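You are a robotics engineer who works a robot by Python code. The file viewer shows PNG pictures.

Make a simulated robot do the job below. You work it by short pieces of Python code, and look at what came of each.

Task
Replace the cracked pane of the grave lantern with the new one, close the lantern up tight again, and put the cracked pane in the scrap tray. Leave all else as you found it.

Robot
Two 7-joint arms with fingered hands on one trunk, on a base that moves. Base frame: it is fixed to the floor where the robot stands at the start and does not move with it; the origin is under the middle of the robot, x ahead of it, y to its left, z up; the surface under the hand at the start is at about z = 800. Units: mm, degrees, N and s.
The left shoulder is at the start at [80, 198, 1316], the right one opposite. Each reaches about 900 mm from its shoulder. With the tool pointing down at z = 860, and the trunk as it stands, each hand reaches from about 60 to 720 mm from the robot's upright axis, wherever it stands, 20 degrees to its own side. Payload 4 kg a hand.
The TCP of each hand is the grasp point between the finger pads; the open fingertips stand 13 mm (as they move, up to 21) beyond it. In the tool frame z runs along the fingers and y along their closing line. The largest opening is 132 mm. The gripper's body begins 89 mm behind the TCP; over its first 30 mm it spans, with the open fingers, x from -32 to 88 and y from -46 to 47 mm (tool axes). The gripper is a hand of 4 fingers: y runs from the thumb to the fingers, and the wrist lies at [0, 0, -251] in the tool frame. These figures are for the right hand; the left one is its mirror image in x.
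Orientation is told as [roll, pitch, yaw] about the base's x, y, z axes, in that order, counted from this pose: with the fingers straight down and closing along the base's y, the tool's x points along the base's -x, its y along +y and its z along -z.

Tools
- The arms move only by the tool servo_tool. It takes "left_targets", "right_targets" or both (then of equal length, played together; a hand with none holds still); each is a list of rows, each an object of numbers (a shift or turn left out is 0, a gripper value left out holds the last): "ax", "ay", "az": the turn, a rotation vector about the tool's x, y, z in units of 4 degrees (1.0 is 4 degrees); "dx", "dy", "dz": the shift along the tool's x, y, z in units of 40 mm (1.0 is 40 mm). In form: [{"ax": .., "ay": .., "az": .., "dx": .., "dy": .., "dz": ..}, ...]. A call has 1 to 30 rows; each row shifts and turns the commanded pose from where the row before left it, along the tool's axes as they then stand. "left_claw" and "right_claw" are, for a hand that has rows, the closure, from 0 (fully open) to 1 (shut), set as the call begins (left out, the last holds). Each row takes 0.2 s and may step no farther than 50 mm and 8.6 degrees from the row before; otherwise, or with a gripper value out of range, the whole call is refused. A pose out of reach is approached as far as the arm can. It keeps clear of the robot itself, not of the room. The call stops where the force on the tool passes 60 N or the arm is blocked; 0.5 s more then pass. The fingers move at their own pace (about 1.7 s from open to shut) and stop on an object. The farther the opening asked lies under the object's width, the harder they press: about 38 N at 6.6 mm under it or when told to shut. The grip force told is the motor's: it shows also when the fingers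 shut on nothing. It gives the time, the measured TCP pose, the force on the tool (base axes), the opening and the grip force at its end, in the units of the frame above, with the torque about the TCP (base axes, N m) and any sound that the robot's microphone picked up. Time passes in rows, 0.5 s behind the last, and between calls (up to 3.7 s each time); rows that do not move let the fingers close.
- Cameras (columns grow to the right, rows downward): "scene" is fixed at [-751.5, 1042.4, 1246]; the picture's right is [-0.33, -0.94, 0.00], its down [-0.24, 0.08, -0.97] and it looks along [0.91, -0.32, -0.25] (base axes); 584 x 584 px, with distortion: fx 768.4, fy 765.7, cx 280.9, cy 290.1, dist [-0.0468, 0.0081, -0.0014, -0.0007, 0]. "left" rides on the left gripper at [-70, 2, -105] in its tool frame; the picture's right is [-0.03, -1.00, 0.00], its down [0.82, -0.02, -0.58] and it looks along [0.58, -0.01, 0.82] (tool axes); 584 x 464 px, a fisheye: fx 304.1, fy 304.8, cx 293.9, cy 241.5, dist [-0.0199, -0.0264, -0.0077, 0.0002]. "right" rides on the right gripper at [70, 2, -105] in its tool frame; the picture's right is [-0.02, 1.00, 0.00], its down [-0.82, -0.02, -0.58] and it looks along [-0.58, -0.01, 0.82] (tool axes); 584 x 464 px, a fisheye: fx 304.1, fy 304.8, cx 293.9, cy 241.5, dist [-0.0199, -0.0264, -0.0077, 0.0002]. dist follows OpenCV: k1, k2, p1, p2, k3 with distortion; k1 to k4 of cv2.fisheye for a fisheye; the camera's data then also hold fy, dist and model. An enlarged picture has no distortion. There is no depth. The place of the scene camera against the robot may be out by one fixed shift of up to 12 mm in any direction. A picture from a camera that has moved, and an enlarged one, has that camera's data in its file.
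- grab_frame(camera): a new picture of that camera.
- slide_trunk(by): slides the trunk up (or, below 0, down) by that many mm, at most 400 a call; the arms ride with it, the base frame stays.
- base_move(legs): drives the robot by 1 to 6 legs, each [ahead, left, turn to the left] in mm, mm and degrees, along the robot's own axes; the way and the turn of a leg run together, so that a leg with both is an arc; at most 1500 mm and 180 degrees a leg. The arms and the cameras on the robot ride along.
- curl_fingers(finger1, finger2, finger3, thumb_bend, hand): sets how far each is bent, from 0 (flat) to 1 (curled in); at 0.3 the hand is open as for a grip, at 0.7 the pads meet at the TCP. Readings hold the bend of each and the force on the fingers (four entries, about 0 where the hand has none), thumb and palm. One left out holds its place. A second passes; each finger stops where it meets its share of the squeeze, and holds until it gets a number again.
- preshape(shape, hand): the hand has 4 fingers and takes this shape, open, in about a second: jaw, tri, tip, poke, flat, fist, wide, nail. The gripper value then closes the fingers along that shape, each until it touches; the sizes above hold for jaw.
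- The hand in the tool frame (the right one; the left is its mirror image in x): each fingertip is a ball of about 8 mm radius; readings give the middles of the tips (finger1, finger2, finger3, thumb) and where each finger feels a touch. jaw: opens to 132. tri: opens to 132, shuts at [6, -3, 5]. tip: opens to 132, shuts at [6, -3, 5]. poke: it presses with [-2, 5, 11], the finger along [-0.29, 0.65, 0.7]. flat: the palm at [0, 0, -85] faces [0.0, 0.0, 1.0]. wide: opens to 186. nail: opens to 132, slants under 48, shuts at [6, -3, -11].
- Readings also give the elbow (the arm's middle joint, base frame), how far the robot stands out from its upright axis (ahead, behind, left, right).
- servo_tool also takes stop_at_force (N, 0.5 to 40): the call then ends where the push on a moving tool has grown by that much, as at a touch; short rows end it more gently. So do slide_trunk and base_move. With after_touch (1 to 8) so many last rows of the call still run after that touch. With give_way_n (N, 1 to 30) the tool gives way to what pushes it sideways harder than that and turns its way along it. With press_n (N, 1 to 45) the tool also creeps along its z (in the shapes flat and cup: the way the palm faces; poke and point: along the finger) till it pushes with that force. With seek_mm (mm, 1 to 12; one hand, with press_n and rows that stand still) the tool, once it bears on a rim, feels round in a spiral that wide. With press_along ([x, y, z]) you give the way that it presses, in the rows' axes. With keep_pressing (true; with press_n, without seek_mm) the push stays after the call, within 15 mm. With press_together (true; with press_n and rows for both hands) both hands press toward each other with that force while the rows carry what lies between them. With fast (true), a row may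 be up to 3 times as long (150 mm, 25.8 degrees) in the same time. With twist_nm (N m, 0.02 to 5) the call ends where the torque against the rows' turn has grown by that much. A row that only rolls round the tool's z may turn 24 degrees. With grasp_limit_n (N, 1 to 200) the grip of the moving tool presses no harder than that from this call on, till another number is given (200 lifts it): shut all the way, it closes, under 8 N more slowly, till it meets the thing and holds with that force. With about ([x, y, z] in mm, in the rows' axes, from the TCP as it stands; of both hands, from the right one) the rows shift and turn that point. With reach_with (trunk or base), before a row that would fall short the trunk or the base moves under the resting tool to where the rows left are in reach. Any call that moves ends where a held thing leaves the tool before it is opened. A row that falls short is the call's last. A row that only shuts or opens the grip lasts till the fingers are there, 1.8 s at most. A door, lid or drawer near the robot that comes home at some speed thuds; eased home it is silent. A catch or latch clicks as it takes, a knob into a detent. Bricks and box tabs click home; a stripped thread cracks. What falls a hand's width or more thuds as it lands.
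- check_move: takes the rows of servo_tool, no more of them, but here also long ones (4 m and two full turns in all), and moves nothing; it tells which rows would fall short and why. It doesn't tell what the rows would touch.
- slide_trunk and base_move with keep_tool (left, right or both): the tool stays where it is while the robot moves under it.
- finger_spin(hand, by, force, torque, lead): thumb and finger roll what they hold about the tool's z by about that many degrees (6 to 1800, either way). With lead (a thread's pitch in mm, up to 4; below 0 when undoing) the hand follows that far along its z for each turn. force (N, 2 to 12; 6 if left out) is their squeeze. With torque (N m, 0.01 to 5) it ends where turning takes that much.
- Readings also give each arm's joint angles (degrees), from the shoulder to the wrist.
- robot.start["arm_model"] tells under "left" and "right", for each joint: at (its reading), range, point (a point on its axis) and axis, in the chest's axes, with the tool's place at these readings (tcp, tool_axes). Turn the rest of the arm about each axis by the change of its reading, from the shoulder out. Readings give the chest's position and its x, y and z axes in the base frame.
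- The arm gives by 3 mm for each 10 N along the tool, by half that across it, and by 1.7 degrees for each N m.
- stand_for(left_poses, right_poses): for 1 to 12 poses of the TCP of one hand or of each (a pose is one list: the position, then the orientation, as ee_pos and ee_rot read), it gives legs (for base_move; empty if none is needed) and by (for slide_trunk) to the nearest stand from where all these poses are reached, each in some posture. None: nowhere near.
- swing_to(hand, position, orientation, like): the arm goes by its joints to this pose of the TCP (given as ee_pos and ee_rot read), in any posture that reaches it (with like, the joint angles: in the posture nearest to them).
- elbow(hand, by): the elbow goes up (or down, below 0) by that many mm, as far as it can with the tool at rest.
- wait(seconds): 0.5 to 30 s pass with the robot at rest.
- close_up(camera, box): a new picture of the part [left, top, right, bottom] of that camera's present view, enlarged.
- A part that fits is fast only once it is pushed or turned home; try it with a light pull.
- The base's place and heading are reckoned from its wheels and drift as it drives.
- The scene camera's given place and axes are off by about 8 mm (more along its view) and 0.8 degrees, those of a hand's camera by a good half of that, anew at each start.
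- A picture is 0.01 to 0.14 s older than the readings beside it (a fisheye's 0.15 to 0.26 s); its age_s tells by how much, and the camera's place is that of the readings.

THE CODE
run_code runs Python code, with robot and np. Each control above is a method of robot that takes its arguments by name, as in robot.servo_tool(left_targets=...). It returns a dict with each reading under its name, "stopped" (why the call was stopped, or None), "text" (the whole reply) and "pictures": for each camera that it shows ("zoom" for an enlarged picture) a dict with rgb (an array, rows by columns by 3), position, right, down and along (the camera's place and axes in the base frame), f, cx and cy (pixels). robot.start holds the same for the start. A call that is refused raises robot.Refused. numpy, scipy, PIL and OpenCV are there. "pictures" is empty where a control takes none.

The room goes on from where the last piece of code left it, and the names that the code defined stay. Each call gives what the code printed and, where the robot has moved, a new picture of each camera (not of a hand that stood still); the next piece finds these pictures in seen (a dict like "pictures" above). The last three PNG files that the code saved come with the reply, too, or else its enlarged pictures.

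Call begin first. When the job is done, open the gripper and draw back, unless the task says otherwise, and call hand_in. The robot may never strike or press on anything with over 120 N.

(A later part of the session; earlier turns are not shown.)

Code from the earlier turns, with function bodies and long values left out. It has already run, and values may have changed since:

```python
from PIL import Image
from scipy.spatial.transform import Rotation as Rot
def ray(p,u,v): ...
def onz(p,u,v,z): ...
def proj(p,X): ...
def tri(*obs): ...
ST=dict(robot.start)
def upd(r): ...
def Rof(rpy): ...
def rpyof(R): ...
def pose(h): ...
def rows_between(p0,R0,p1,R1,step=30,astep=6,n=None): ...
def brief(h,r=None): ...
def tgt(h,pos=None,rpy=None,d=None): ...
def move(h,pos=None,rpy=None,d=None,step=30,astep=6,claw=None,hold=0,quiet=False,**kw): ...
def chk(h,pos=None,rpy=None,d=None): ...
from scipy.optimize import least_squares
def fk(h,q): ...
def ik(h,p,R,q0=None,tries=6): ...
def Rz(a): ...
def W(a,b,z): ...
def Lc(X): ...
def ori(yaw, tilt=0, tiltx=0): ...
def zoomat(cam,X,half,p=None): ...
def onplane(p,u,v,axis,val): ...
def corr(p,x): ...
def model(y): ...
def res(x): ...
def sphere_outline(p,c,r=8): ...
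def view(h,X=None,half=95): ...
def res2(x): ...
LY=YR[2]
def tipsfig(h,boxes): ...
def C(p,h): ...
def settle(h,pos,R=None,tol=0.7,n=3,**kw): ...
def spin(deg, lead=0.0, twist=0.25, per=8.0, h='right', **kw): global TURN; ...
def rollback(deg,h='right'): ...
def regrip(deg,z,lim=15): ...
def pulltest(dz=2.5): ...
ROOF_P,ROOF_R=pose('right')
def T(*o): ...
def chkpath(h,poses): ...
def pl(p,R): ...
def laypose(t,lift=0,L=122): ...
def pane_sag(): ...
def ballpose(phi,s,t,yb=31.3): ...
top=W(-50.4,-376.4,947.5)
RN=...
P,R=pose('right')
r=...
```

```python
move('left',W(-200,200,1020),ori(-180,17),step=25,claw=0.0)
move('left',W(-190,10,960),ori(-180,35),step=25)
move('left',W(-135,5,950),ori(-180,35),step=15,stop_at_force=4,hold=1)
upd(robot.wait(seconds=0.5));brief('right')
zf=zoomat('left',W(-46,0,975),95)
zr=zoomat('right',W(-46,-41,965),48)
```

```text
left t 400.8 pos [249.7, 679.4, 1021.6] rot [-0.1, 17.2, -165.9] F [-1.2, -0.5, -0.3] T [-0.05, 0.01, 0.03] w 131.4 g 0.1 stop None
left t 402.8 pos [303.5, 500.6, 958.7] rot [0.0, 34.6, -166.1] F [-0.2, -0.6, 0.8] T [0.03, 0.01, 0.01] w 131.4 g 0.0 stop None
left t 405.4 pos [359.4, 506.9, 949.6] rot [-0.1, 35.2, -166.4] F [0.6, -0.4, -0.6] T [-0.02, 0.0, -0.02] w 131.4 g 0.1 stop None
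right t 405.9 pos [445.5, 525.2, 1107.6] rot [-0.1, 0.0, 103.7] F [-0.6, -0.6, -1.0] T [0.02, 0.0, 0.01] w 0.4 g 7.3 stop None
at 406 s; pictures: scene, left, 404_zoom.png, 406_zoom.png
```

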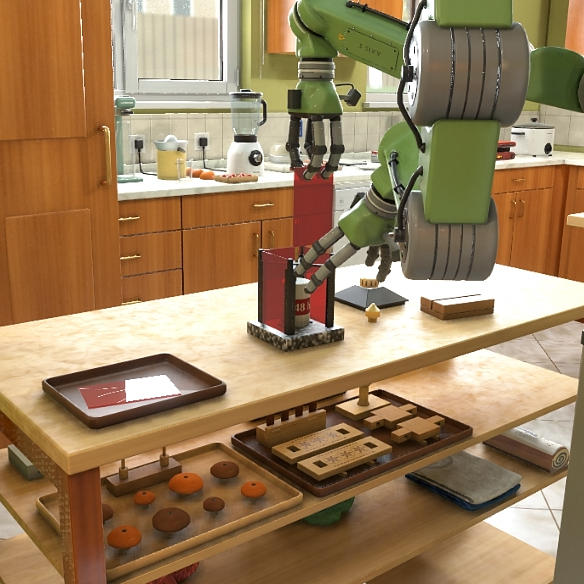

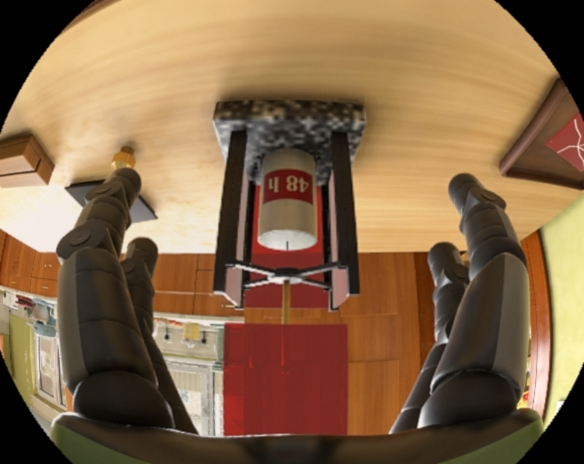

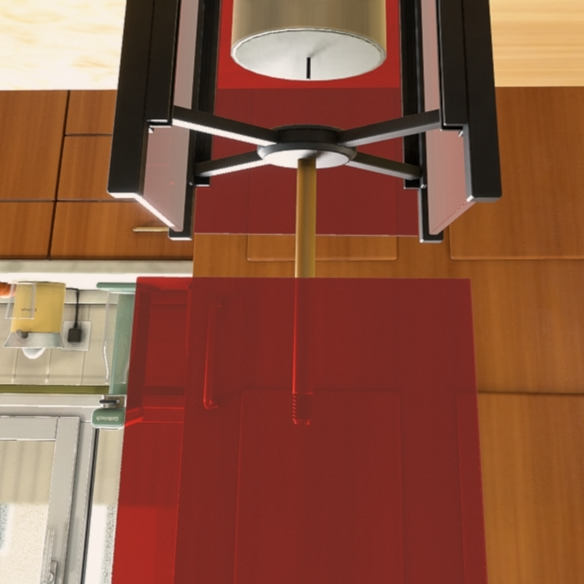

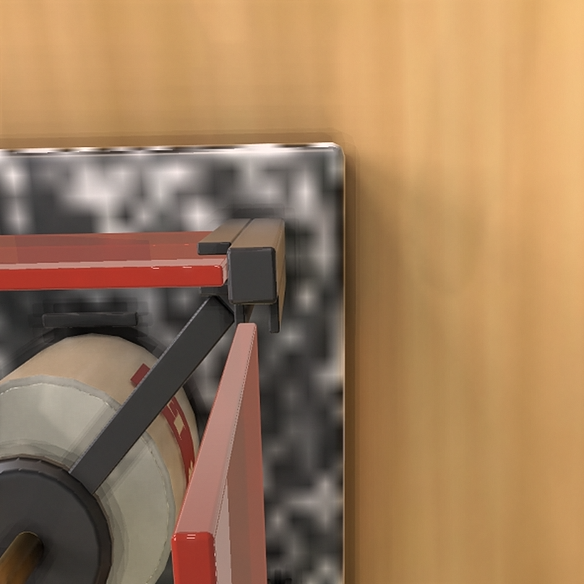

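```python
F=C(zf,'left');Rr=C(zr,'right')
for n,uv,a in [('paneR',(136,277),-47.5),('paneL',(470,280),-47.5),('paneR up',(111,583),-47.5),('paneL up',(486,583),-47.5),('postR out',(107,192),-50),('postR in',(138,193),-50),('postL in',(472,197),-50),('postL out',(502,198),-50),('lipR',(170,122),-50),('lipL',(441,127),-50),('postR low',(127,0),-50),('postL low',(489,0),-50)]:
    print(n,onplane(F,*uv,0,a))
print('right cam',Lc(Rr['position']))
for n,uv,z in [('pane bot in',(237,324),985),('pane bot out',(255,324),985),('pane top in',(174,536),1117),('pane top out',(213,536),1117),('post',(228,248),962),('post',(276,248),962),('post',(229,304),962),('post',(277,304),962),('lipI',(243,320),943),('lipO',(271,332),943),('lipO',(279,332),943)]:
    print(n,onplane(Rr,*uv,2,z))
```

```text
paneR [-47.5  -40.28 982.06]
paneL [-47.5   41.62 981.25]
paneR up [ -47.5  -39.4 1046.2]
paneL up [ -47.5    42.25 1045.15]
postR out [-50.   -48.98 961.86]
postR in [-50.   -41.24 961.96]
postL in [-50.    42.55 961.26]
postL out [-50.    50.11 961.36]
lipR [-50.   -34.79 943.47]
lipL [-50.    35.32 943.27]
postR low [-50.   -49.34 909.46]
postL low [-50.    49.73 906.98]
right cam [ -53.    -58.63 1209.84]
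pane bot in [-43.17 -39.4  985.  ]
pane bot out [-45.88 -39.36 985.  ]
pane top in [ -44.15  -38.28 1117.  ]
pane top out [ -46.79  -38.24 1117.  ]
post [-41.18 -48.13 962.  ]
post [-48.91 -48.02 962.  ]
post [-40.97 -40.32 962.  ]
post [-48.87 -40.21 962.  ]
lipI [-42.43 -36.42 943.  ]
lipO [-47.37 -34.47 943.  ]
lipO [-48.8  -34.45 943.  ]
at 406 s; pictures: none, as the robot has not moved
```

```python
zt=robot.close_up(camera='right',box=[230,250,326,346])['pictures']['zoom']
ims=[zt['rgb']]
def dl(a=0,b=0,z=0): return Rz(LY)@np.array([a,b,z],float)
r=move('right',d=dl(-0.4,0,-16),step=3,hold=3,stop_at_force=1.5)
def look():
    upd(robot.wait(seconds=0.5))
    zf=zoomat('left',W(-46,0,950),80);zr=zoomat('right',W(-46,-40,950),40)
    Image.fromarray(np.hstack([zf['rgb'],zr['rgb']])).save('a.png');print(Lc(ST['right_ee_pos']),ST['right_ee_rot'],ST['right_mean force'])
    return C(zf,'left'),C(zr,'right')
F,Rr=look()
Image.fromarray(zt['rgb']).save('b.png')
```

```text
right t 407.9 pos [446.2, 524.3, 1091.3] rot [-0.1, 0.0, 103.7] F [-0.3, -0.3, -1.1] T [-0.02, 0.02, 0.0] w 0.4 g 6.9 stop None
[ -46.13    0.46 1091.2 ] [-0.1, 0.0, 103.7] [-0.04, 0.13, -0.97]
at 408 s; pictures: scene, right, a.png, b.png
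```

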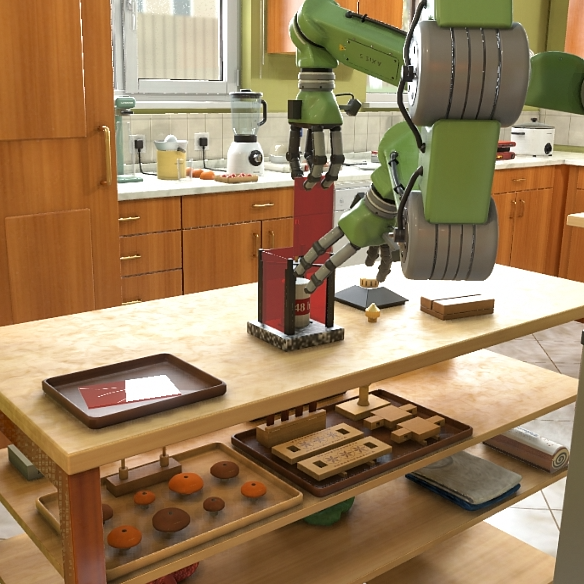

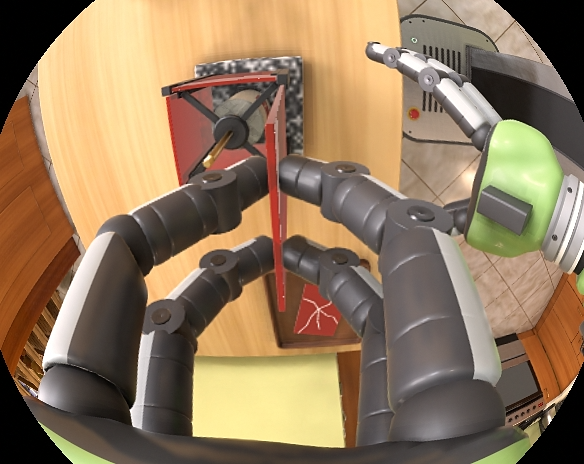

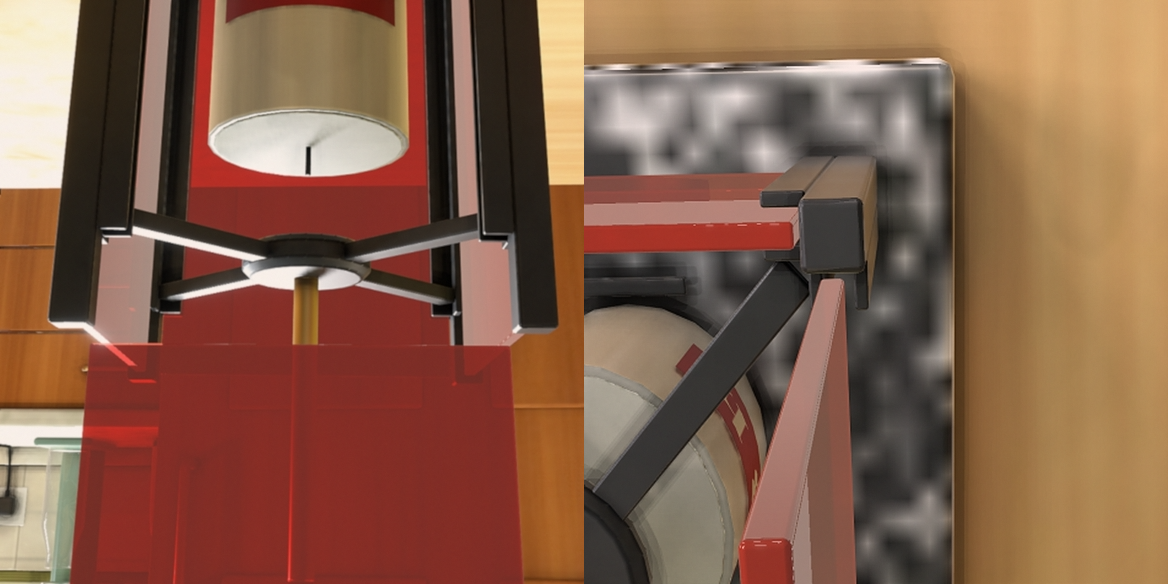

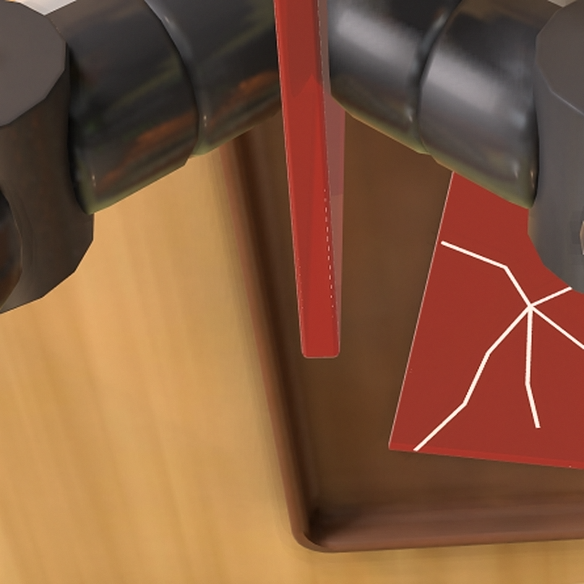

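```python
print('far top',onplane(C(zt,'right'),320,357,2,1117))
for n,uv,a in [('paneR',(90,344),-47.5),('paneL',(511,347),-47.5),('postR out',(48,321),-50),('postR in',(88,322),-50),('postL in',(520,328),-50),('postL out',(558,328),-50)]:
    print(n,onplane(F,*uv,0,a))
for n,uv,z in [('pane bot in',(821-584,280),967),('pane bot out',(844-584,280),967),('post',(801-584,199),962),('post',(863-584,198),962),('post',(803-584,273),962),('post',(866-584,272),962),('lipI',(820-584,280),943),('lipO',(857-584,309),943),('lipO',(869-584,309),943)]:
    print(n,onplane(Rr,*uv,2,z))
```

```text
far top [ -46.26   43.28 1117.  ]
paneR [-47.5  -40.99 965.75]
paneL [-47.5   41.13 964.69]
postR out [-50.   -48.96 961.88]
postR in [-50.   -41.24 961.91]
postL in [-50.    42.56 961.38]
postL out [-50.    49.98 961.23]
pane bot in [-44.82 -41.88 967.  ]
pane bot out [-47.62 -41.84 967.  ]
post [-42.55 -50.08 962.  ]
post [-50.08 -50.07 962.  ]
post [-42.41 -42.25 962.  ]
post [-50.24 -42.25 962.  ]
lipI [-43.68 -39.86 943.  ]
lipO [-48.56 -36.34 943.  ]
lipO [-50.19 -36.32 943.  ]
at 408 s; pictures: none, as the robot has not moved
```

```python
def nudge(a=0,b=0,z=0,yaw=0,step=2,hold=2,h='right',**kw):
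    P,R=pose(h);return move(h,None,Rz(yaw)@R,d=dl(a,b,z),step=step,hold=hold,**kw)
nudge(0.2,0.6,-1,yaw=-0.3)
r=nudge(0,0,-17,step=1.5,stop_at_force=1.5)
F,Rr=look()
```

```text
right t 409.1 pos [444.5, 524.7, 1089.8] rot [-0.1, 0.0, 103.7] F [0.4, -0.1, -1.2] T [0.0, 0.02, 0.02] w 0.4 g 6.8 stop None
right t 412.1 pos [445.4, 525.8, 1073.7] rot [-0.1, 0.1, 103.6] F [-0.6, -0.3, -0.3] T [-0.02, 0.01, 0.02] w 0.4 g 6.9 stop None
[ -46.53    2.21 1073.7 ] [-0.1, 0.2, 103.7] [-0.09, 0.42, -0.66]
at 413 s; pictures: scene, right, a.png
```

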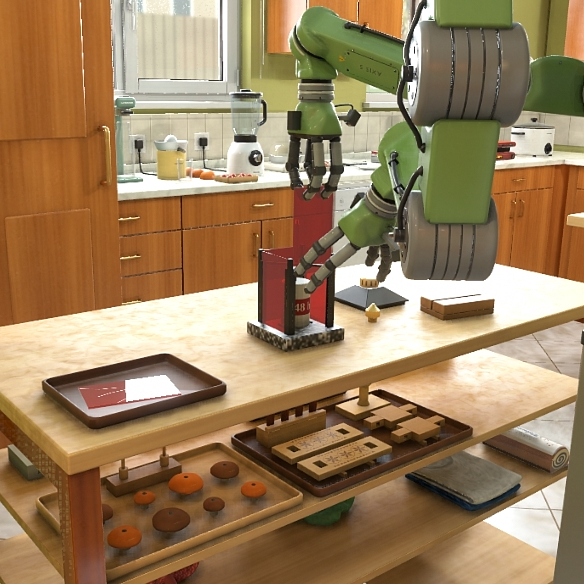

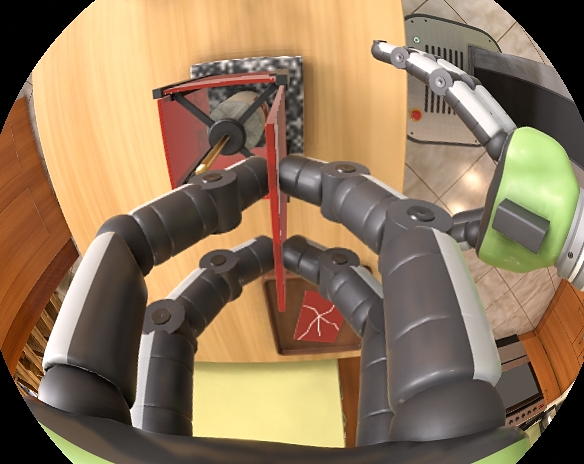

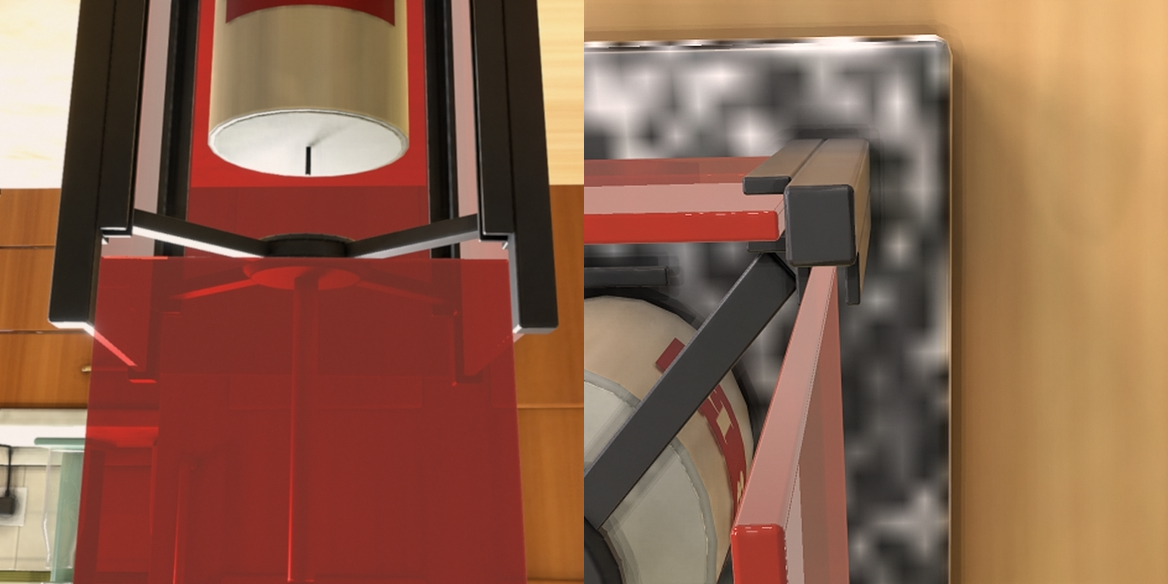

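```python
r=nudge(0,0,-14,step=1,stop_at_force=1.5)
F,Rr=look()
```

```text
right t 416.0 pos [446.8, 524.2, 1058.6] rot [-0.1, 0.2, 103.7] F [0.3, -0.6, 0.0] T [0.0, 0.02, 0.02] w 0.4 g 7.4 stop None
[ -45.55    0.32 1058.5 ] [-0.1, 0.2, 103.7] [0.08, -0.56, -0.94]
at 417 s; pictures: scene, right, a.png
```

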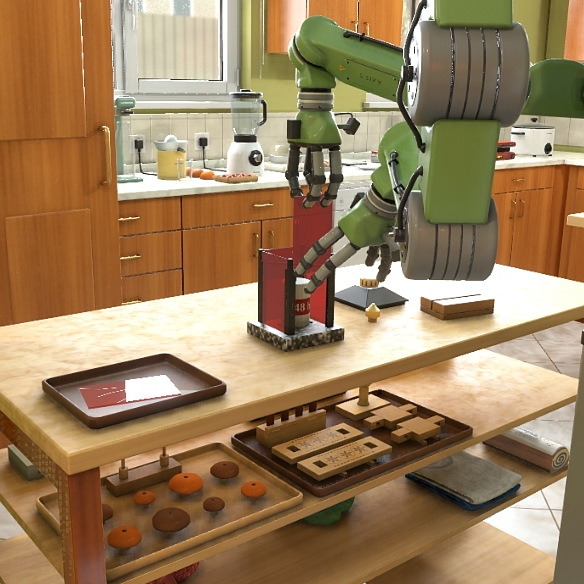

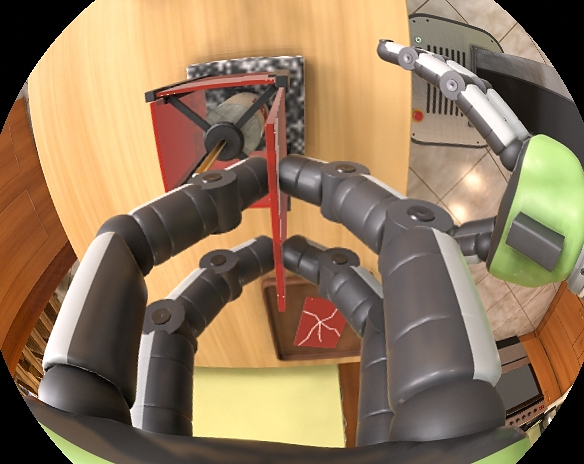

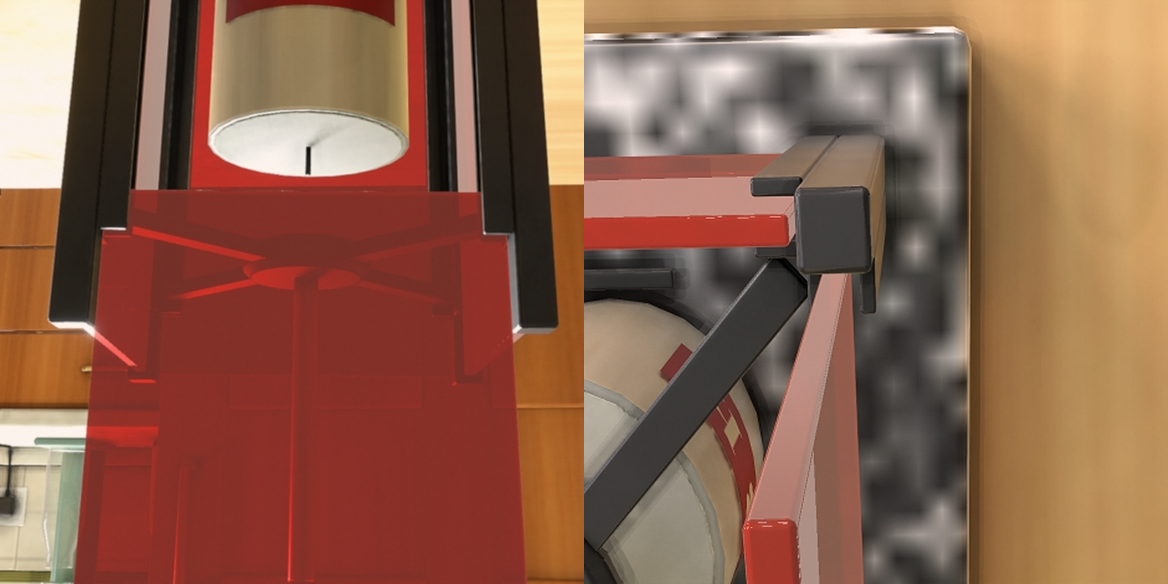

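```python
for dz in (-35,-35,-25):
    r=nudge(0,0,dz,step=3,hold=3,stop_at_force=2.5);print(Lc(ST['right_ee_pos']),ST.get('right_mean force'))
    if r['stopped']:break
zf=zoomat('left',W(-46,0,900),150)
```

```text
right t 419.7 pos [446.5, 524.0, 1023.7] rot [-0.1, 0.2, 103.7] F [-0.3, -0.1, -1.2] T [-0.01, 0.0, -0.03] w 0.7 g 6.7 stop None
[ -45.89    0.2  1023.7 ] [-0.21, -0.31, -1.29]
right t 423.1 pos [445.8, 523.5, 989.5] rot [-0.1, 0.2, 103.7] F [0.7, -1.1, -0.8] T [0.02, 0.02, -0.01] w 0.6 g 7.0 stop None
[-46.69  -0.12 989.5 ] [0.36, -0.16, -0.35]
right t 425.7 pos [446.0, 524.6, 965.0] rot [-0.1, 0.2, 103.7] F [-0.3, 0.0, -1.0] T [-0.01, -0.01, 0.03] w 0.7 g 6.6 stop None
[-46.23   0.9  965.  ] [-0.17, -0.05, -0.7]
at 426 s; pictures: scene, right, 435_zoom.png
```

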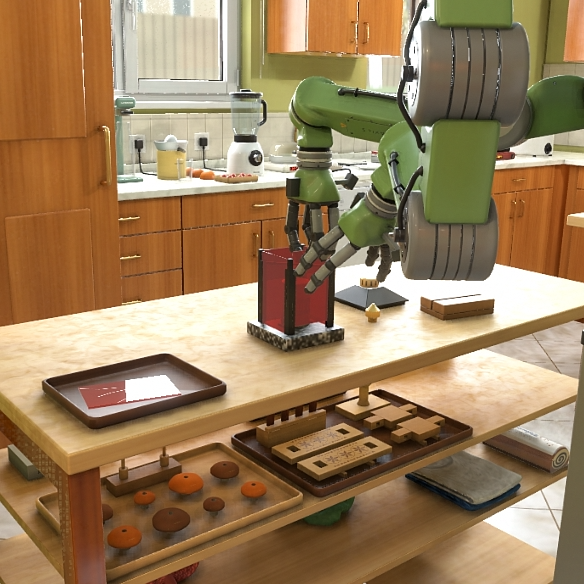

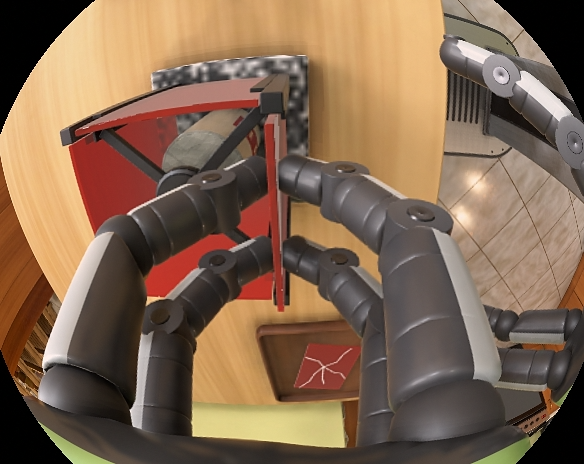

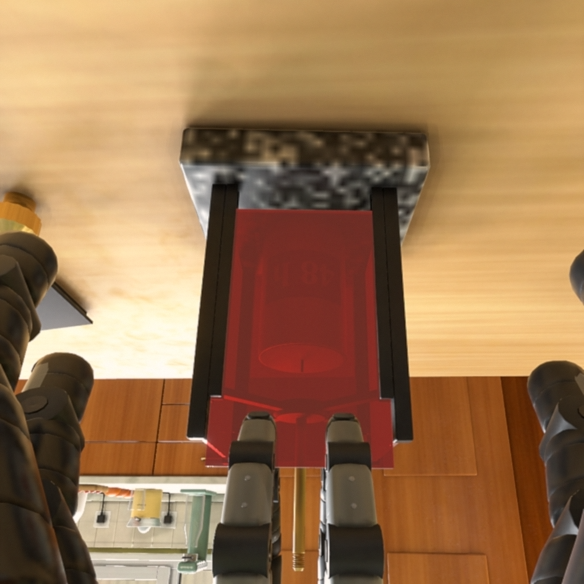

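```python
r=nudge(0,0,-18,step=1,hold=0,stop_at_force=2.0);print(Lc(ST['right_ee_pos']))
upd(robot.wait(seconds=0.6));print(ST['right_mean force'],ST['right_finger forces'])
zf=zoomat('left',W(-46,0,900),120)
```

```text
right t 429.5 pos [445.7, 524.8, 951.1] rot [0.0, 0.0, 103.5] F [0.5, 0.5, -0.8] T [0.01, 0.0, -0.08] w 1.0 g 7.2 stop stopped in row 17 (right hand): the force on the tool changed by as much as was asked; the commanded pose now lies on the row's line, as far along as the tool got
[-46.47   1.17 951.1 ]
[0.71, 0.14, -0.59] [5.9, 6.2, 7.0, 0.1, 5.4, 0.0]
at 430 s; pictures: scene, right, 440_zoom.png
```

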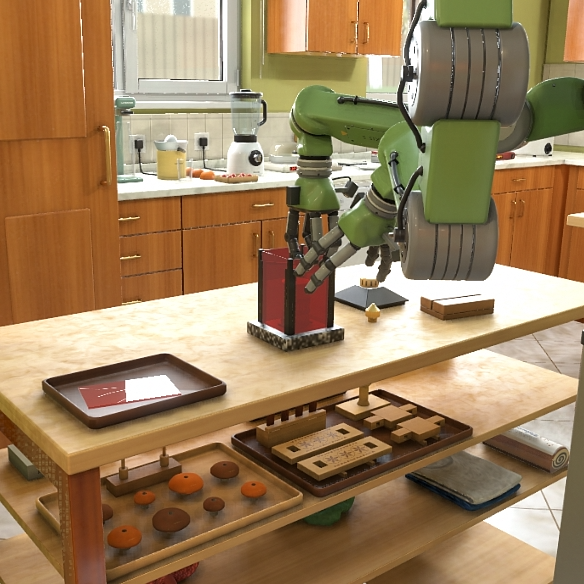

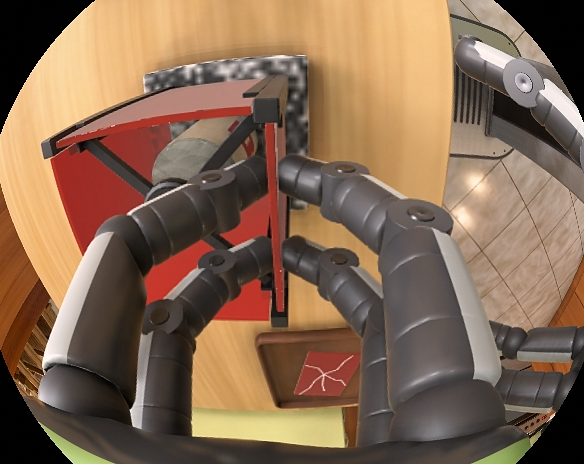

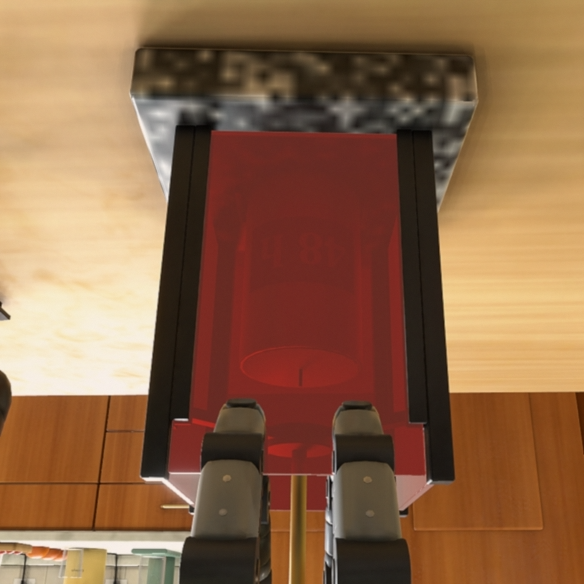

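```python
move('right',claw=0.91,hold=4)
r=nudge(0,0,30,step=4,stop_at_force=3,hold=0)
r=nudge(0,0,65,step=10,stop_at_force=4,hold=0)
move('right',W(-46,30,1060),ori(90),step=15,claw=0.2,hold=4)
upd(robot.wait(seconds=0.5))
g3a=zoomat('right',W(-46,-42,950),48);g3b=zoomat('right',W(-46,42,950),48)
Image.fromarray(np.hstack([g3a['rgb'],g3b['rgb']])).save('b.png')
zf=zoomat('left',W(-46,0,900),120);Image.fromarray(zf['rgb']).save('a.png')
```

```text
right t 432.1 pos [445.5, 524.8, 951.3] rot [0.0, 0.1, 103.6] F [-0.1, -0.6, 0.3] T [-0.01, 0.0, -0.04] w 11.8 g 0.1 stop None
right t 434.1 pos [446.3, 523.7, 978.6] rot [0.0, 0.1, 103.6] F [-0.7, 0.1, -0.7] T [-0.01, -0.02, 0.01] w 11.8 g 0.1 stop None
right t 437.1 pos [445.5, 524.1, 1046.3] rot [-0.1, 0.2, 103.6] F [0.0, -0.2, 0.2] T [0.0, 0.02, 0.04] w 11.8 g 0.2 stop None
right t 438.7 pos [438.6, 554.1, 1058.8] rot [-0.1, 0.1, 103.7] F [0.0, -0.6, -0.4] T [0.01, 0.02, -0.01] w 104.5 g 0.0 stop None
at 439 s; pictures: scene, right, b.png, a.png
```

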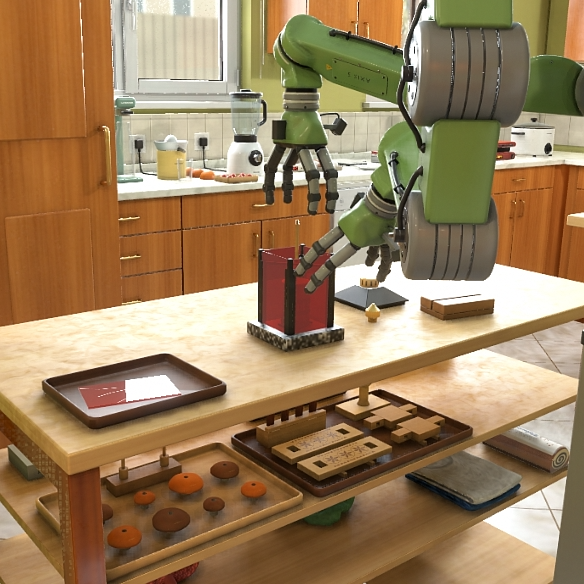

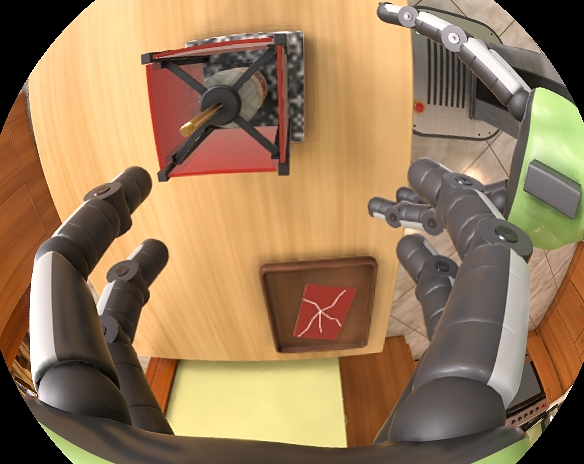

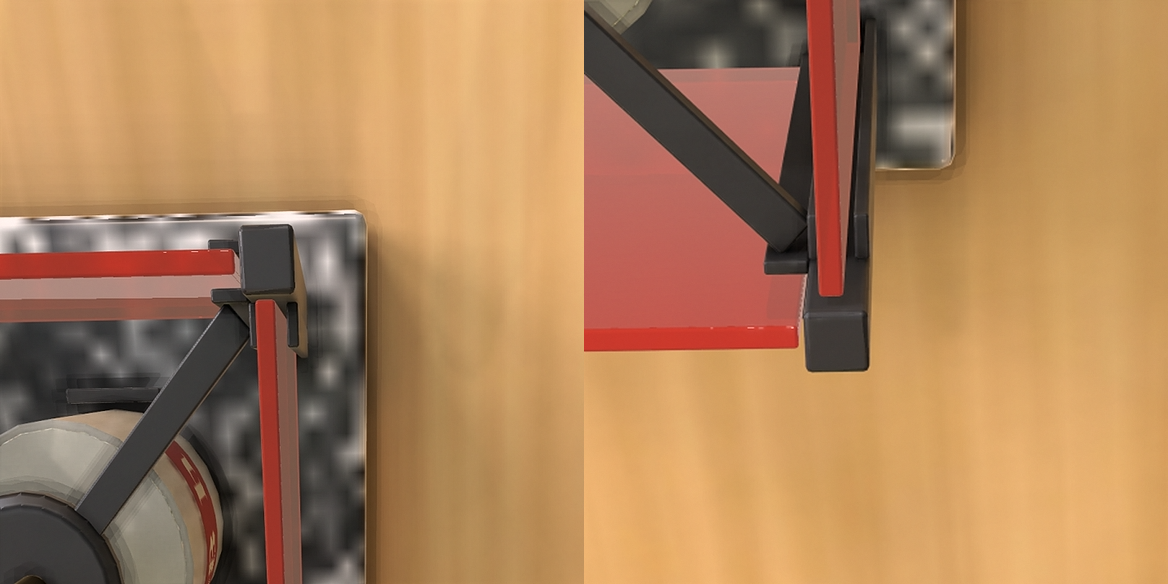

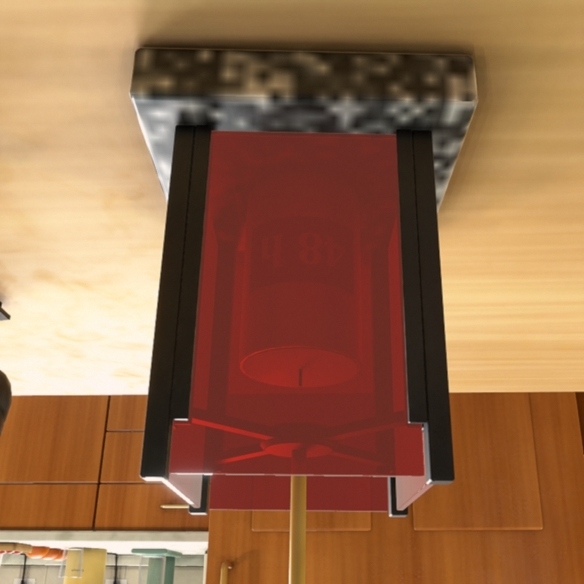

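```python
move('right',W(20,-150,1100),ori(30),step=25,astep=7)
move('left',W(-190,20,980),ori(-180,35),step=20)
move('left',W(-190,200,1040),ori(-200,17),step=25)
move('left',W(0,200,1070),ori(-270,20),step=25,astep=6)
move('right',W(105,-270,1020),ori(0),step=25,claw=0.5)
r=upd(robot.slide_trunk(by=-70));print(ST['chest position']);brief('left')
move('right',W(106,-271,900),ori(0),step=15,hold=1)
vr=view('right',W(106,-271,830),130)
print(Lc(ROOF_P))
```

```text
right t 442.2 pos [547.1, 394.9, 1099.4] rot [0.2, 0.1, 44.1] F [0.1, 0.2, 0.3] T [-0.01, 0.03, -0.01] w 104.6 g 0.1 stop None
left t 443.5 pos [302.1, 509.1, 979.1] rot [0.1, 35.3, -166.3] F [-0.1, -1.1, -0.5] T [0.01, -0.01, -0.02] w 131.4 g 0.0 stop None
left t 445.6 pos [258.3, 681.9, 1041.0] rot [0.2, 17.1, 174.2] F [0.6, 0.5, 0.8] T [0.0, -0.01, 0.01] w 131.4 g 0.1 stop None
left t 448.5 pos [442.7, 730.4, 1068.4] rot [0.2, 19.5, 103.7] F [0.2, 0.2, 0.0] T [-0.03, 0.01, 0.03] w 131.4 g 0.1 stop None
right t 450.4 pos [656.7, 292.7, 1020.0] rot [-0.2, 0.0, 13.8] F [-0.6, 0.2, -0.1] T [0.03, -0.01, 0.01] w 65.4 g 0.1 stop None
[-58.2, 364.4, 1335.4]
left t 451.8 pos [444.2, 728.3, 999.3] rot [0.2, 19.5, 103.9] F [-0.3, 0.0, 0.0] T [-0.01, -0.01, -0.02] w 131.4 g 0.0 stop None
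right t 453.8 pos [658.5, 295.6, 901.2] rot [0.2, -0.1, 13.8] F [-0.7, 0.6, -1.3] T [-0.02, 0.03, 0.0] w 65.5 g 0.2 stop None
[ 105.63 -271.11  855.2 ]
at 454 s; pictures: scene, right, left, 463_zoom.png
```

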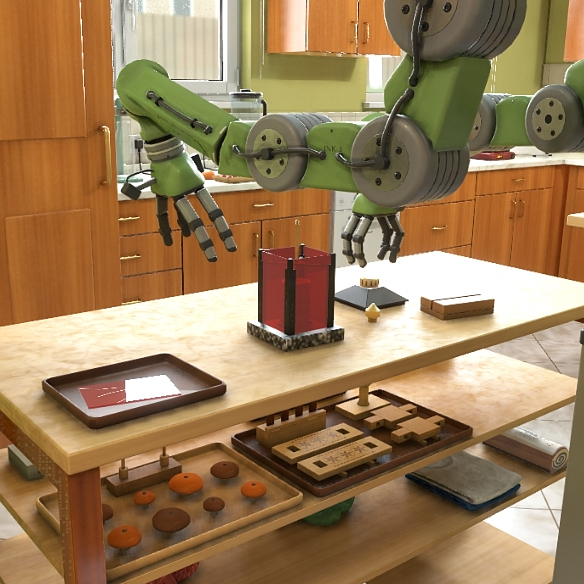

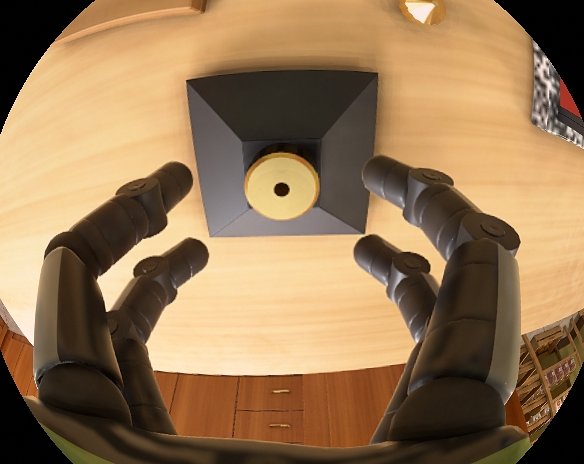

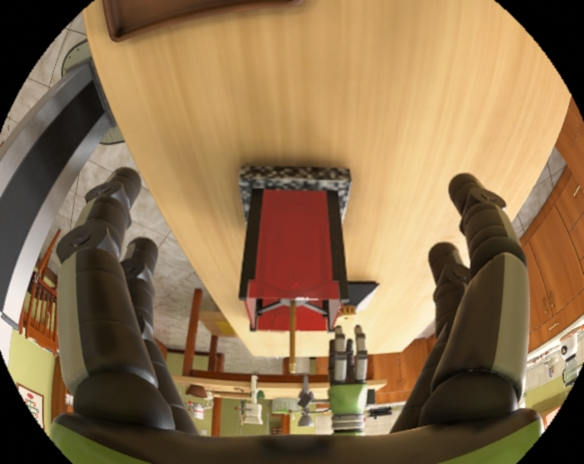

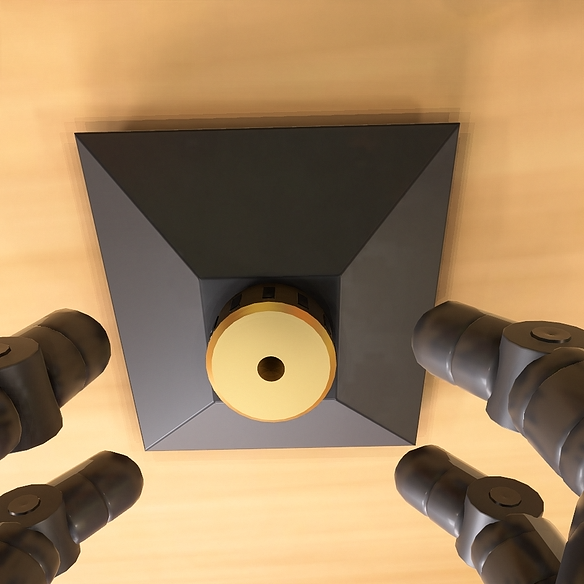

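```python
q=C(vr['z'],'right')
dz=855.2-1008
cs=np.array([onplane(q,*uv,2,963.4+dz) for uv in [(74.5,133),(460,123),(416,445),(144.5,451)]]);print(cs,cs.mean(0))
e=cs[1]+cs[2]-cs[0]-cs[3];ry=np.degrees(np.arctan2(-e[0],e[1]));print('yaw',ry,np.linalg.norm(e)/2)
hole=onplane(q,271,369,2,1010+dz);print(hole)
rc=(cs.mean(0)+hole)/2
move('right',W(rc[0],rc[1],875),ori(ry),step=10,hold=1)
move('right',W(rc[0],rc[1],855),ori(ry),step=5,hold=2,stop_at_force=3);print(Lc(ST['right_ee_pos']))
r=move('right',claw=1.0,hold=10,grasp_limit_n=14);print(ST['right_fingertips'],ST['right_finger forces'],ST['right_mean force'])
```

```text
[[  49.34 -332.61  810.6 ]
 [  48.05 -211.88  810.6 ]
 [ 168.4  -210.47  810.6 ]
 [ 169.67 -331.43  810.6 ]] [ 108.87 -271.6   810.6 ]
yaw 0.6038236976802064 120.84895692294702
[ 109.02 -271.8   857.2 ]
right t 455.3 pos [661.4, 296.2, 875.2] rot [-0.2, 0.4, 14.3] F [1.1, -0.4, -1.0] T [-0.03, 0.0, 0.03] w 65.5 g 0.0 stop None
right t 456.9 pos [664.2, 297.5, 854.6] rot [-0.1, -0.3, 14.3] F [-0.1, 0.3, -0.1] T [0.0, 0.02, 0.02] w 65.5 g 0.0 stop None
[ 111.33 -271.79  854.6 ]
right t 461.3 pos [663.2, 296.5, 853.3] rot [-0.1, -0.3, 14.3] F [0.1, 0.1, 0.2] T [0.02, 0.01, 0.01] w 18.7 g 14.0 stop None
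[[18.3, 12.9, 3.4], [-18.4, 18.4, 3.6], [-17.7, -19.2, 4.9], [19.8, -11.6, 2.8]] [13.0, 14.5, 16.6, 0.0, 11.1, 0.0] [0.01, 0.12, 0.0]
at 461 s; pictures: scene, right
```

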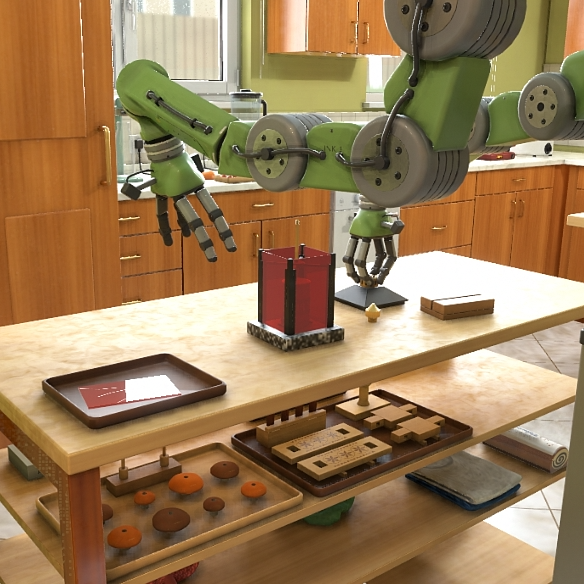

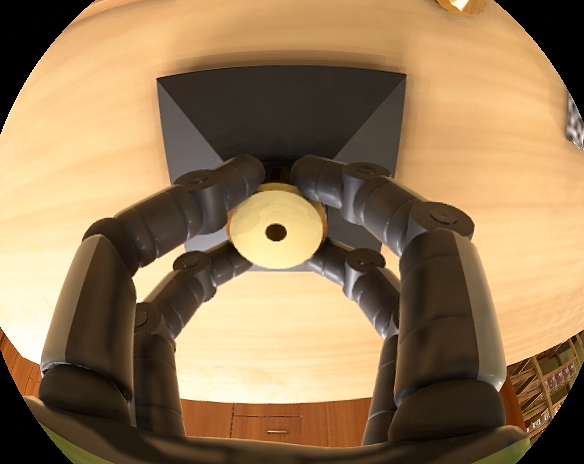

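```python
r=nudge(0,0,15,step=3,hold=3);print(ST['right_mean force'],ST['right_fingertips'])
move('right',W(90,-260,1030),ori(0),step=15)
r=upd(robot.slide_trunk(by=70));print(ST['chest position'])
move('right',W(0,0,1095),ori(0),step=14,hold=2)
move('left',W(0,165,990),ori(-270,35),step=20,hold=1)
upd(robot.wait(seconds=0.5));print(ST['right_fingertips'],Lc(ST['right_ee_pos']),ST['right_ee_rot'])
zl=zoomat('left',W(0,0,1020),115);zr=zoomat('right',W(0,0,1065),145)
```

```text
right t 463.0 pos [663.3, 295.9, 869.7] rot [-0.1, -0.3, 14.3] F [0.2, 0.3, -1.4] T [-0.03, -0.01, 0.0] w 18.7 g 14.5 stop None
[-0.3, 0.32, -1.85] [[18.2, 13.8, 3.4], [-18.4, 18.4, 3.6], [-17.7, -19.2, 4.9], [19.8, -11.6, 2.8]]
right t 466.4 pos [639.2, 305.5, 1031.2] rot [0.2, 0.0, 14.1] F [0.8, -0.3, -2.1] T [0.05, 0.01, -0.01] w 18.7 g 13.7 stop None
[-55.3, 365.0, 1387.5]
right t 473.3 pos [492.1, 535.6, 1095.3] rot [0.1, -0.1, 13.8] F [0.2, -0.5, -1.4] T [-0.03, 0.01, -0.04] w 18.5 g 14.2 stop None
left t 474.9 pos [451.2, 693.6, 991.8] rot [0.0, 35.3, 103.7] F [-0.4, 0.0, 0.5] T [0.01, 0.01, -0.02] w 131.4 g 0.0 stop None
[[18.2, 11.9, 2.2], [-18.4, 18.4, 3.6], [-17.7, -19.2, 4.9], [19.4, -10.4, 2.9]] [   0.53    0.09 1094.4 ] [0.1, -0.1, 13.6]
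at 475 s; pictures: scene, right, left, 476_zoom.png, 478_zoom.png
```

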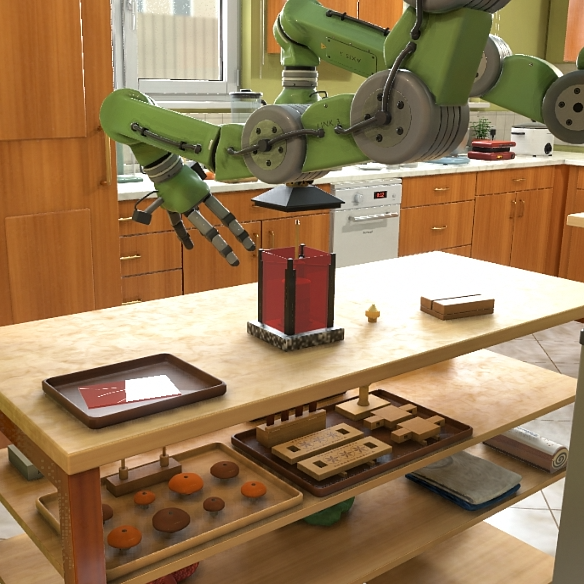

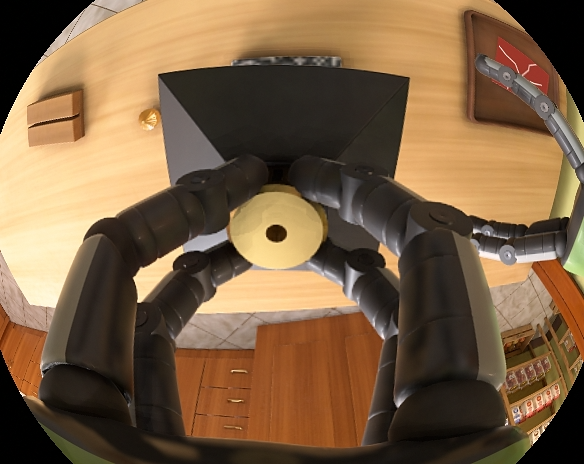

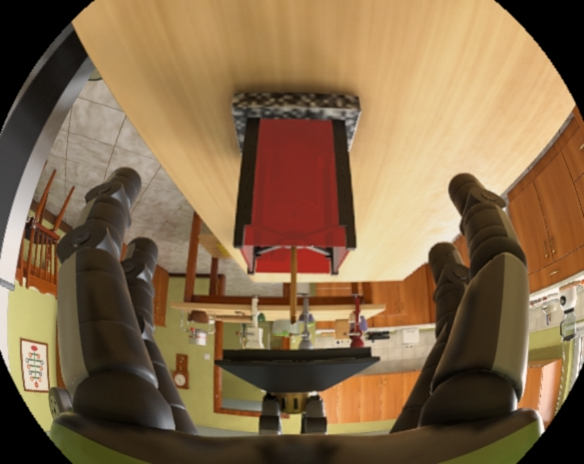

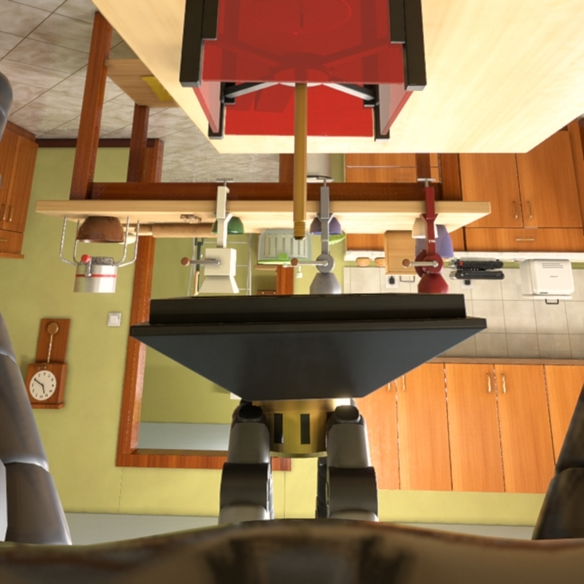

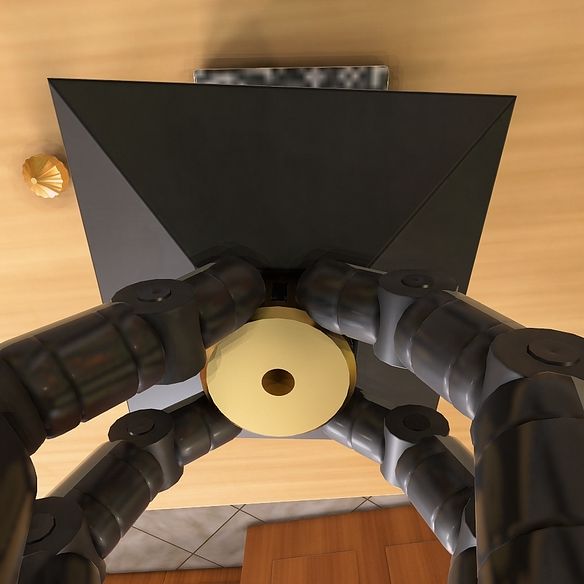

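```python
def fitroof(obs,z0):
    def f(x):
        R=Rot.from_euler('xyz',x[3:6],degrees=True).as_matrix();o=[]
        for q,m,uv in obs:
            X=R@(np.array(m,float)-[0,0,1000])+x[:3];o+=list(proj(q,W(*X))[0]-uv)
        return np.array(o)
    s=least_squares(f,[0,0,z0,0,0,0]);print('roof',s.x,'res',s.fun.round(1));return s.x
ql=C(zl,'left');qr=C(zr,'right');h=60.15
xr=fitroof([(qr,(-h,-h,963.4),(47.5,78.5)),(qr,(-h,h,963.4),(517,96.5)),(qr,(0,0,1010),(278,382)),
 (ql,(-h,h,963.4),(131,335)),(ql,(h,h,963.4),(486,327)),(ql,(-55,55,953.5),(151,299)),(ql,(55,55,953.5),(464,294))],1087)
print('rod tip',onplane(ql,299.5,239,1,0),'posts',onplane(ql,179,86,1,50),onplane(ql,427,89,1,50))
```

```text
roof [   2.79    1.02 1089.15   -0.08    1.72   -2.81] res [ 0.5 -0.7 -0.9  1.9 -0.9  1.8 -3.4 -2.2  1.4 -1.  -2.5  0.9  0.6  1. ]
rod tip [   1.17    0.   1018.82] posts [-48.76  50.   964.4 ] [ 50.71  50.   963.43]
at 475 s; pictures: none, as the robot has not moved
```

```python
def fixroof(x,target,ztarget,step=3,**kw):
    P,R=pose('right');Rl=Rot.from_euler('xyz',x[3:6],degrees=True).as_matrix()
    Rw=Rz(LY)@Rl.T@Rz(-LY);c=W(*x[:3]);c1=W(target[0],target[1],ztarget)
    return move('right',c1+Rw@(P-c),Rw@R,step=step,astep=1,hold=2,**kw)
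fixroof(xr,(0.7,0.4),1075)
upd(robot.wait(seconds=0.5));print(Lc(ST['right_ee_pos']),ST['right_ee_rot'])
zl=zoomat('left',W(0,0,1010),115);zr=zoomat('right',W(0,0,1050),145)
```

```text
right t 476.8 pos [489.9, 533.6, 1081.1] rot [0.0, -1.7, 16.8] F [-0.5, 0.6, -0.7] T [-0.04, -0.04, 0.02] w 18.5 g 14.0 stop None
[  -1.28   -0.59 1080.9 ] [-0.1, -1.7, 16.7]
at 477 s; pictures: scene, right, 483_zoom.png, 485_zoom.png
```

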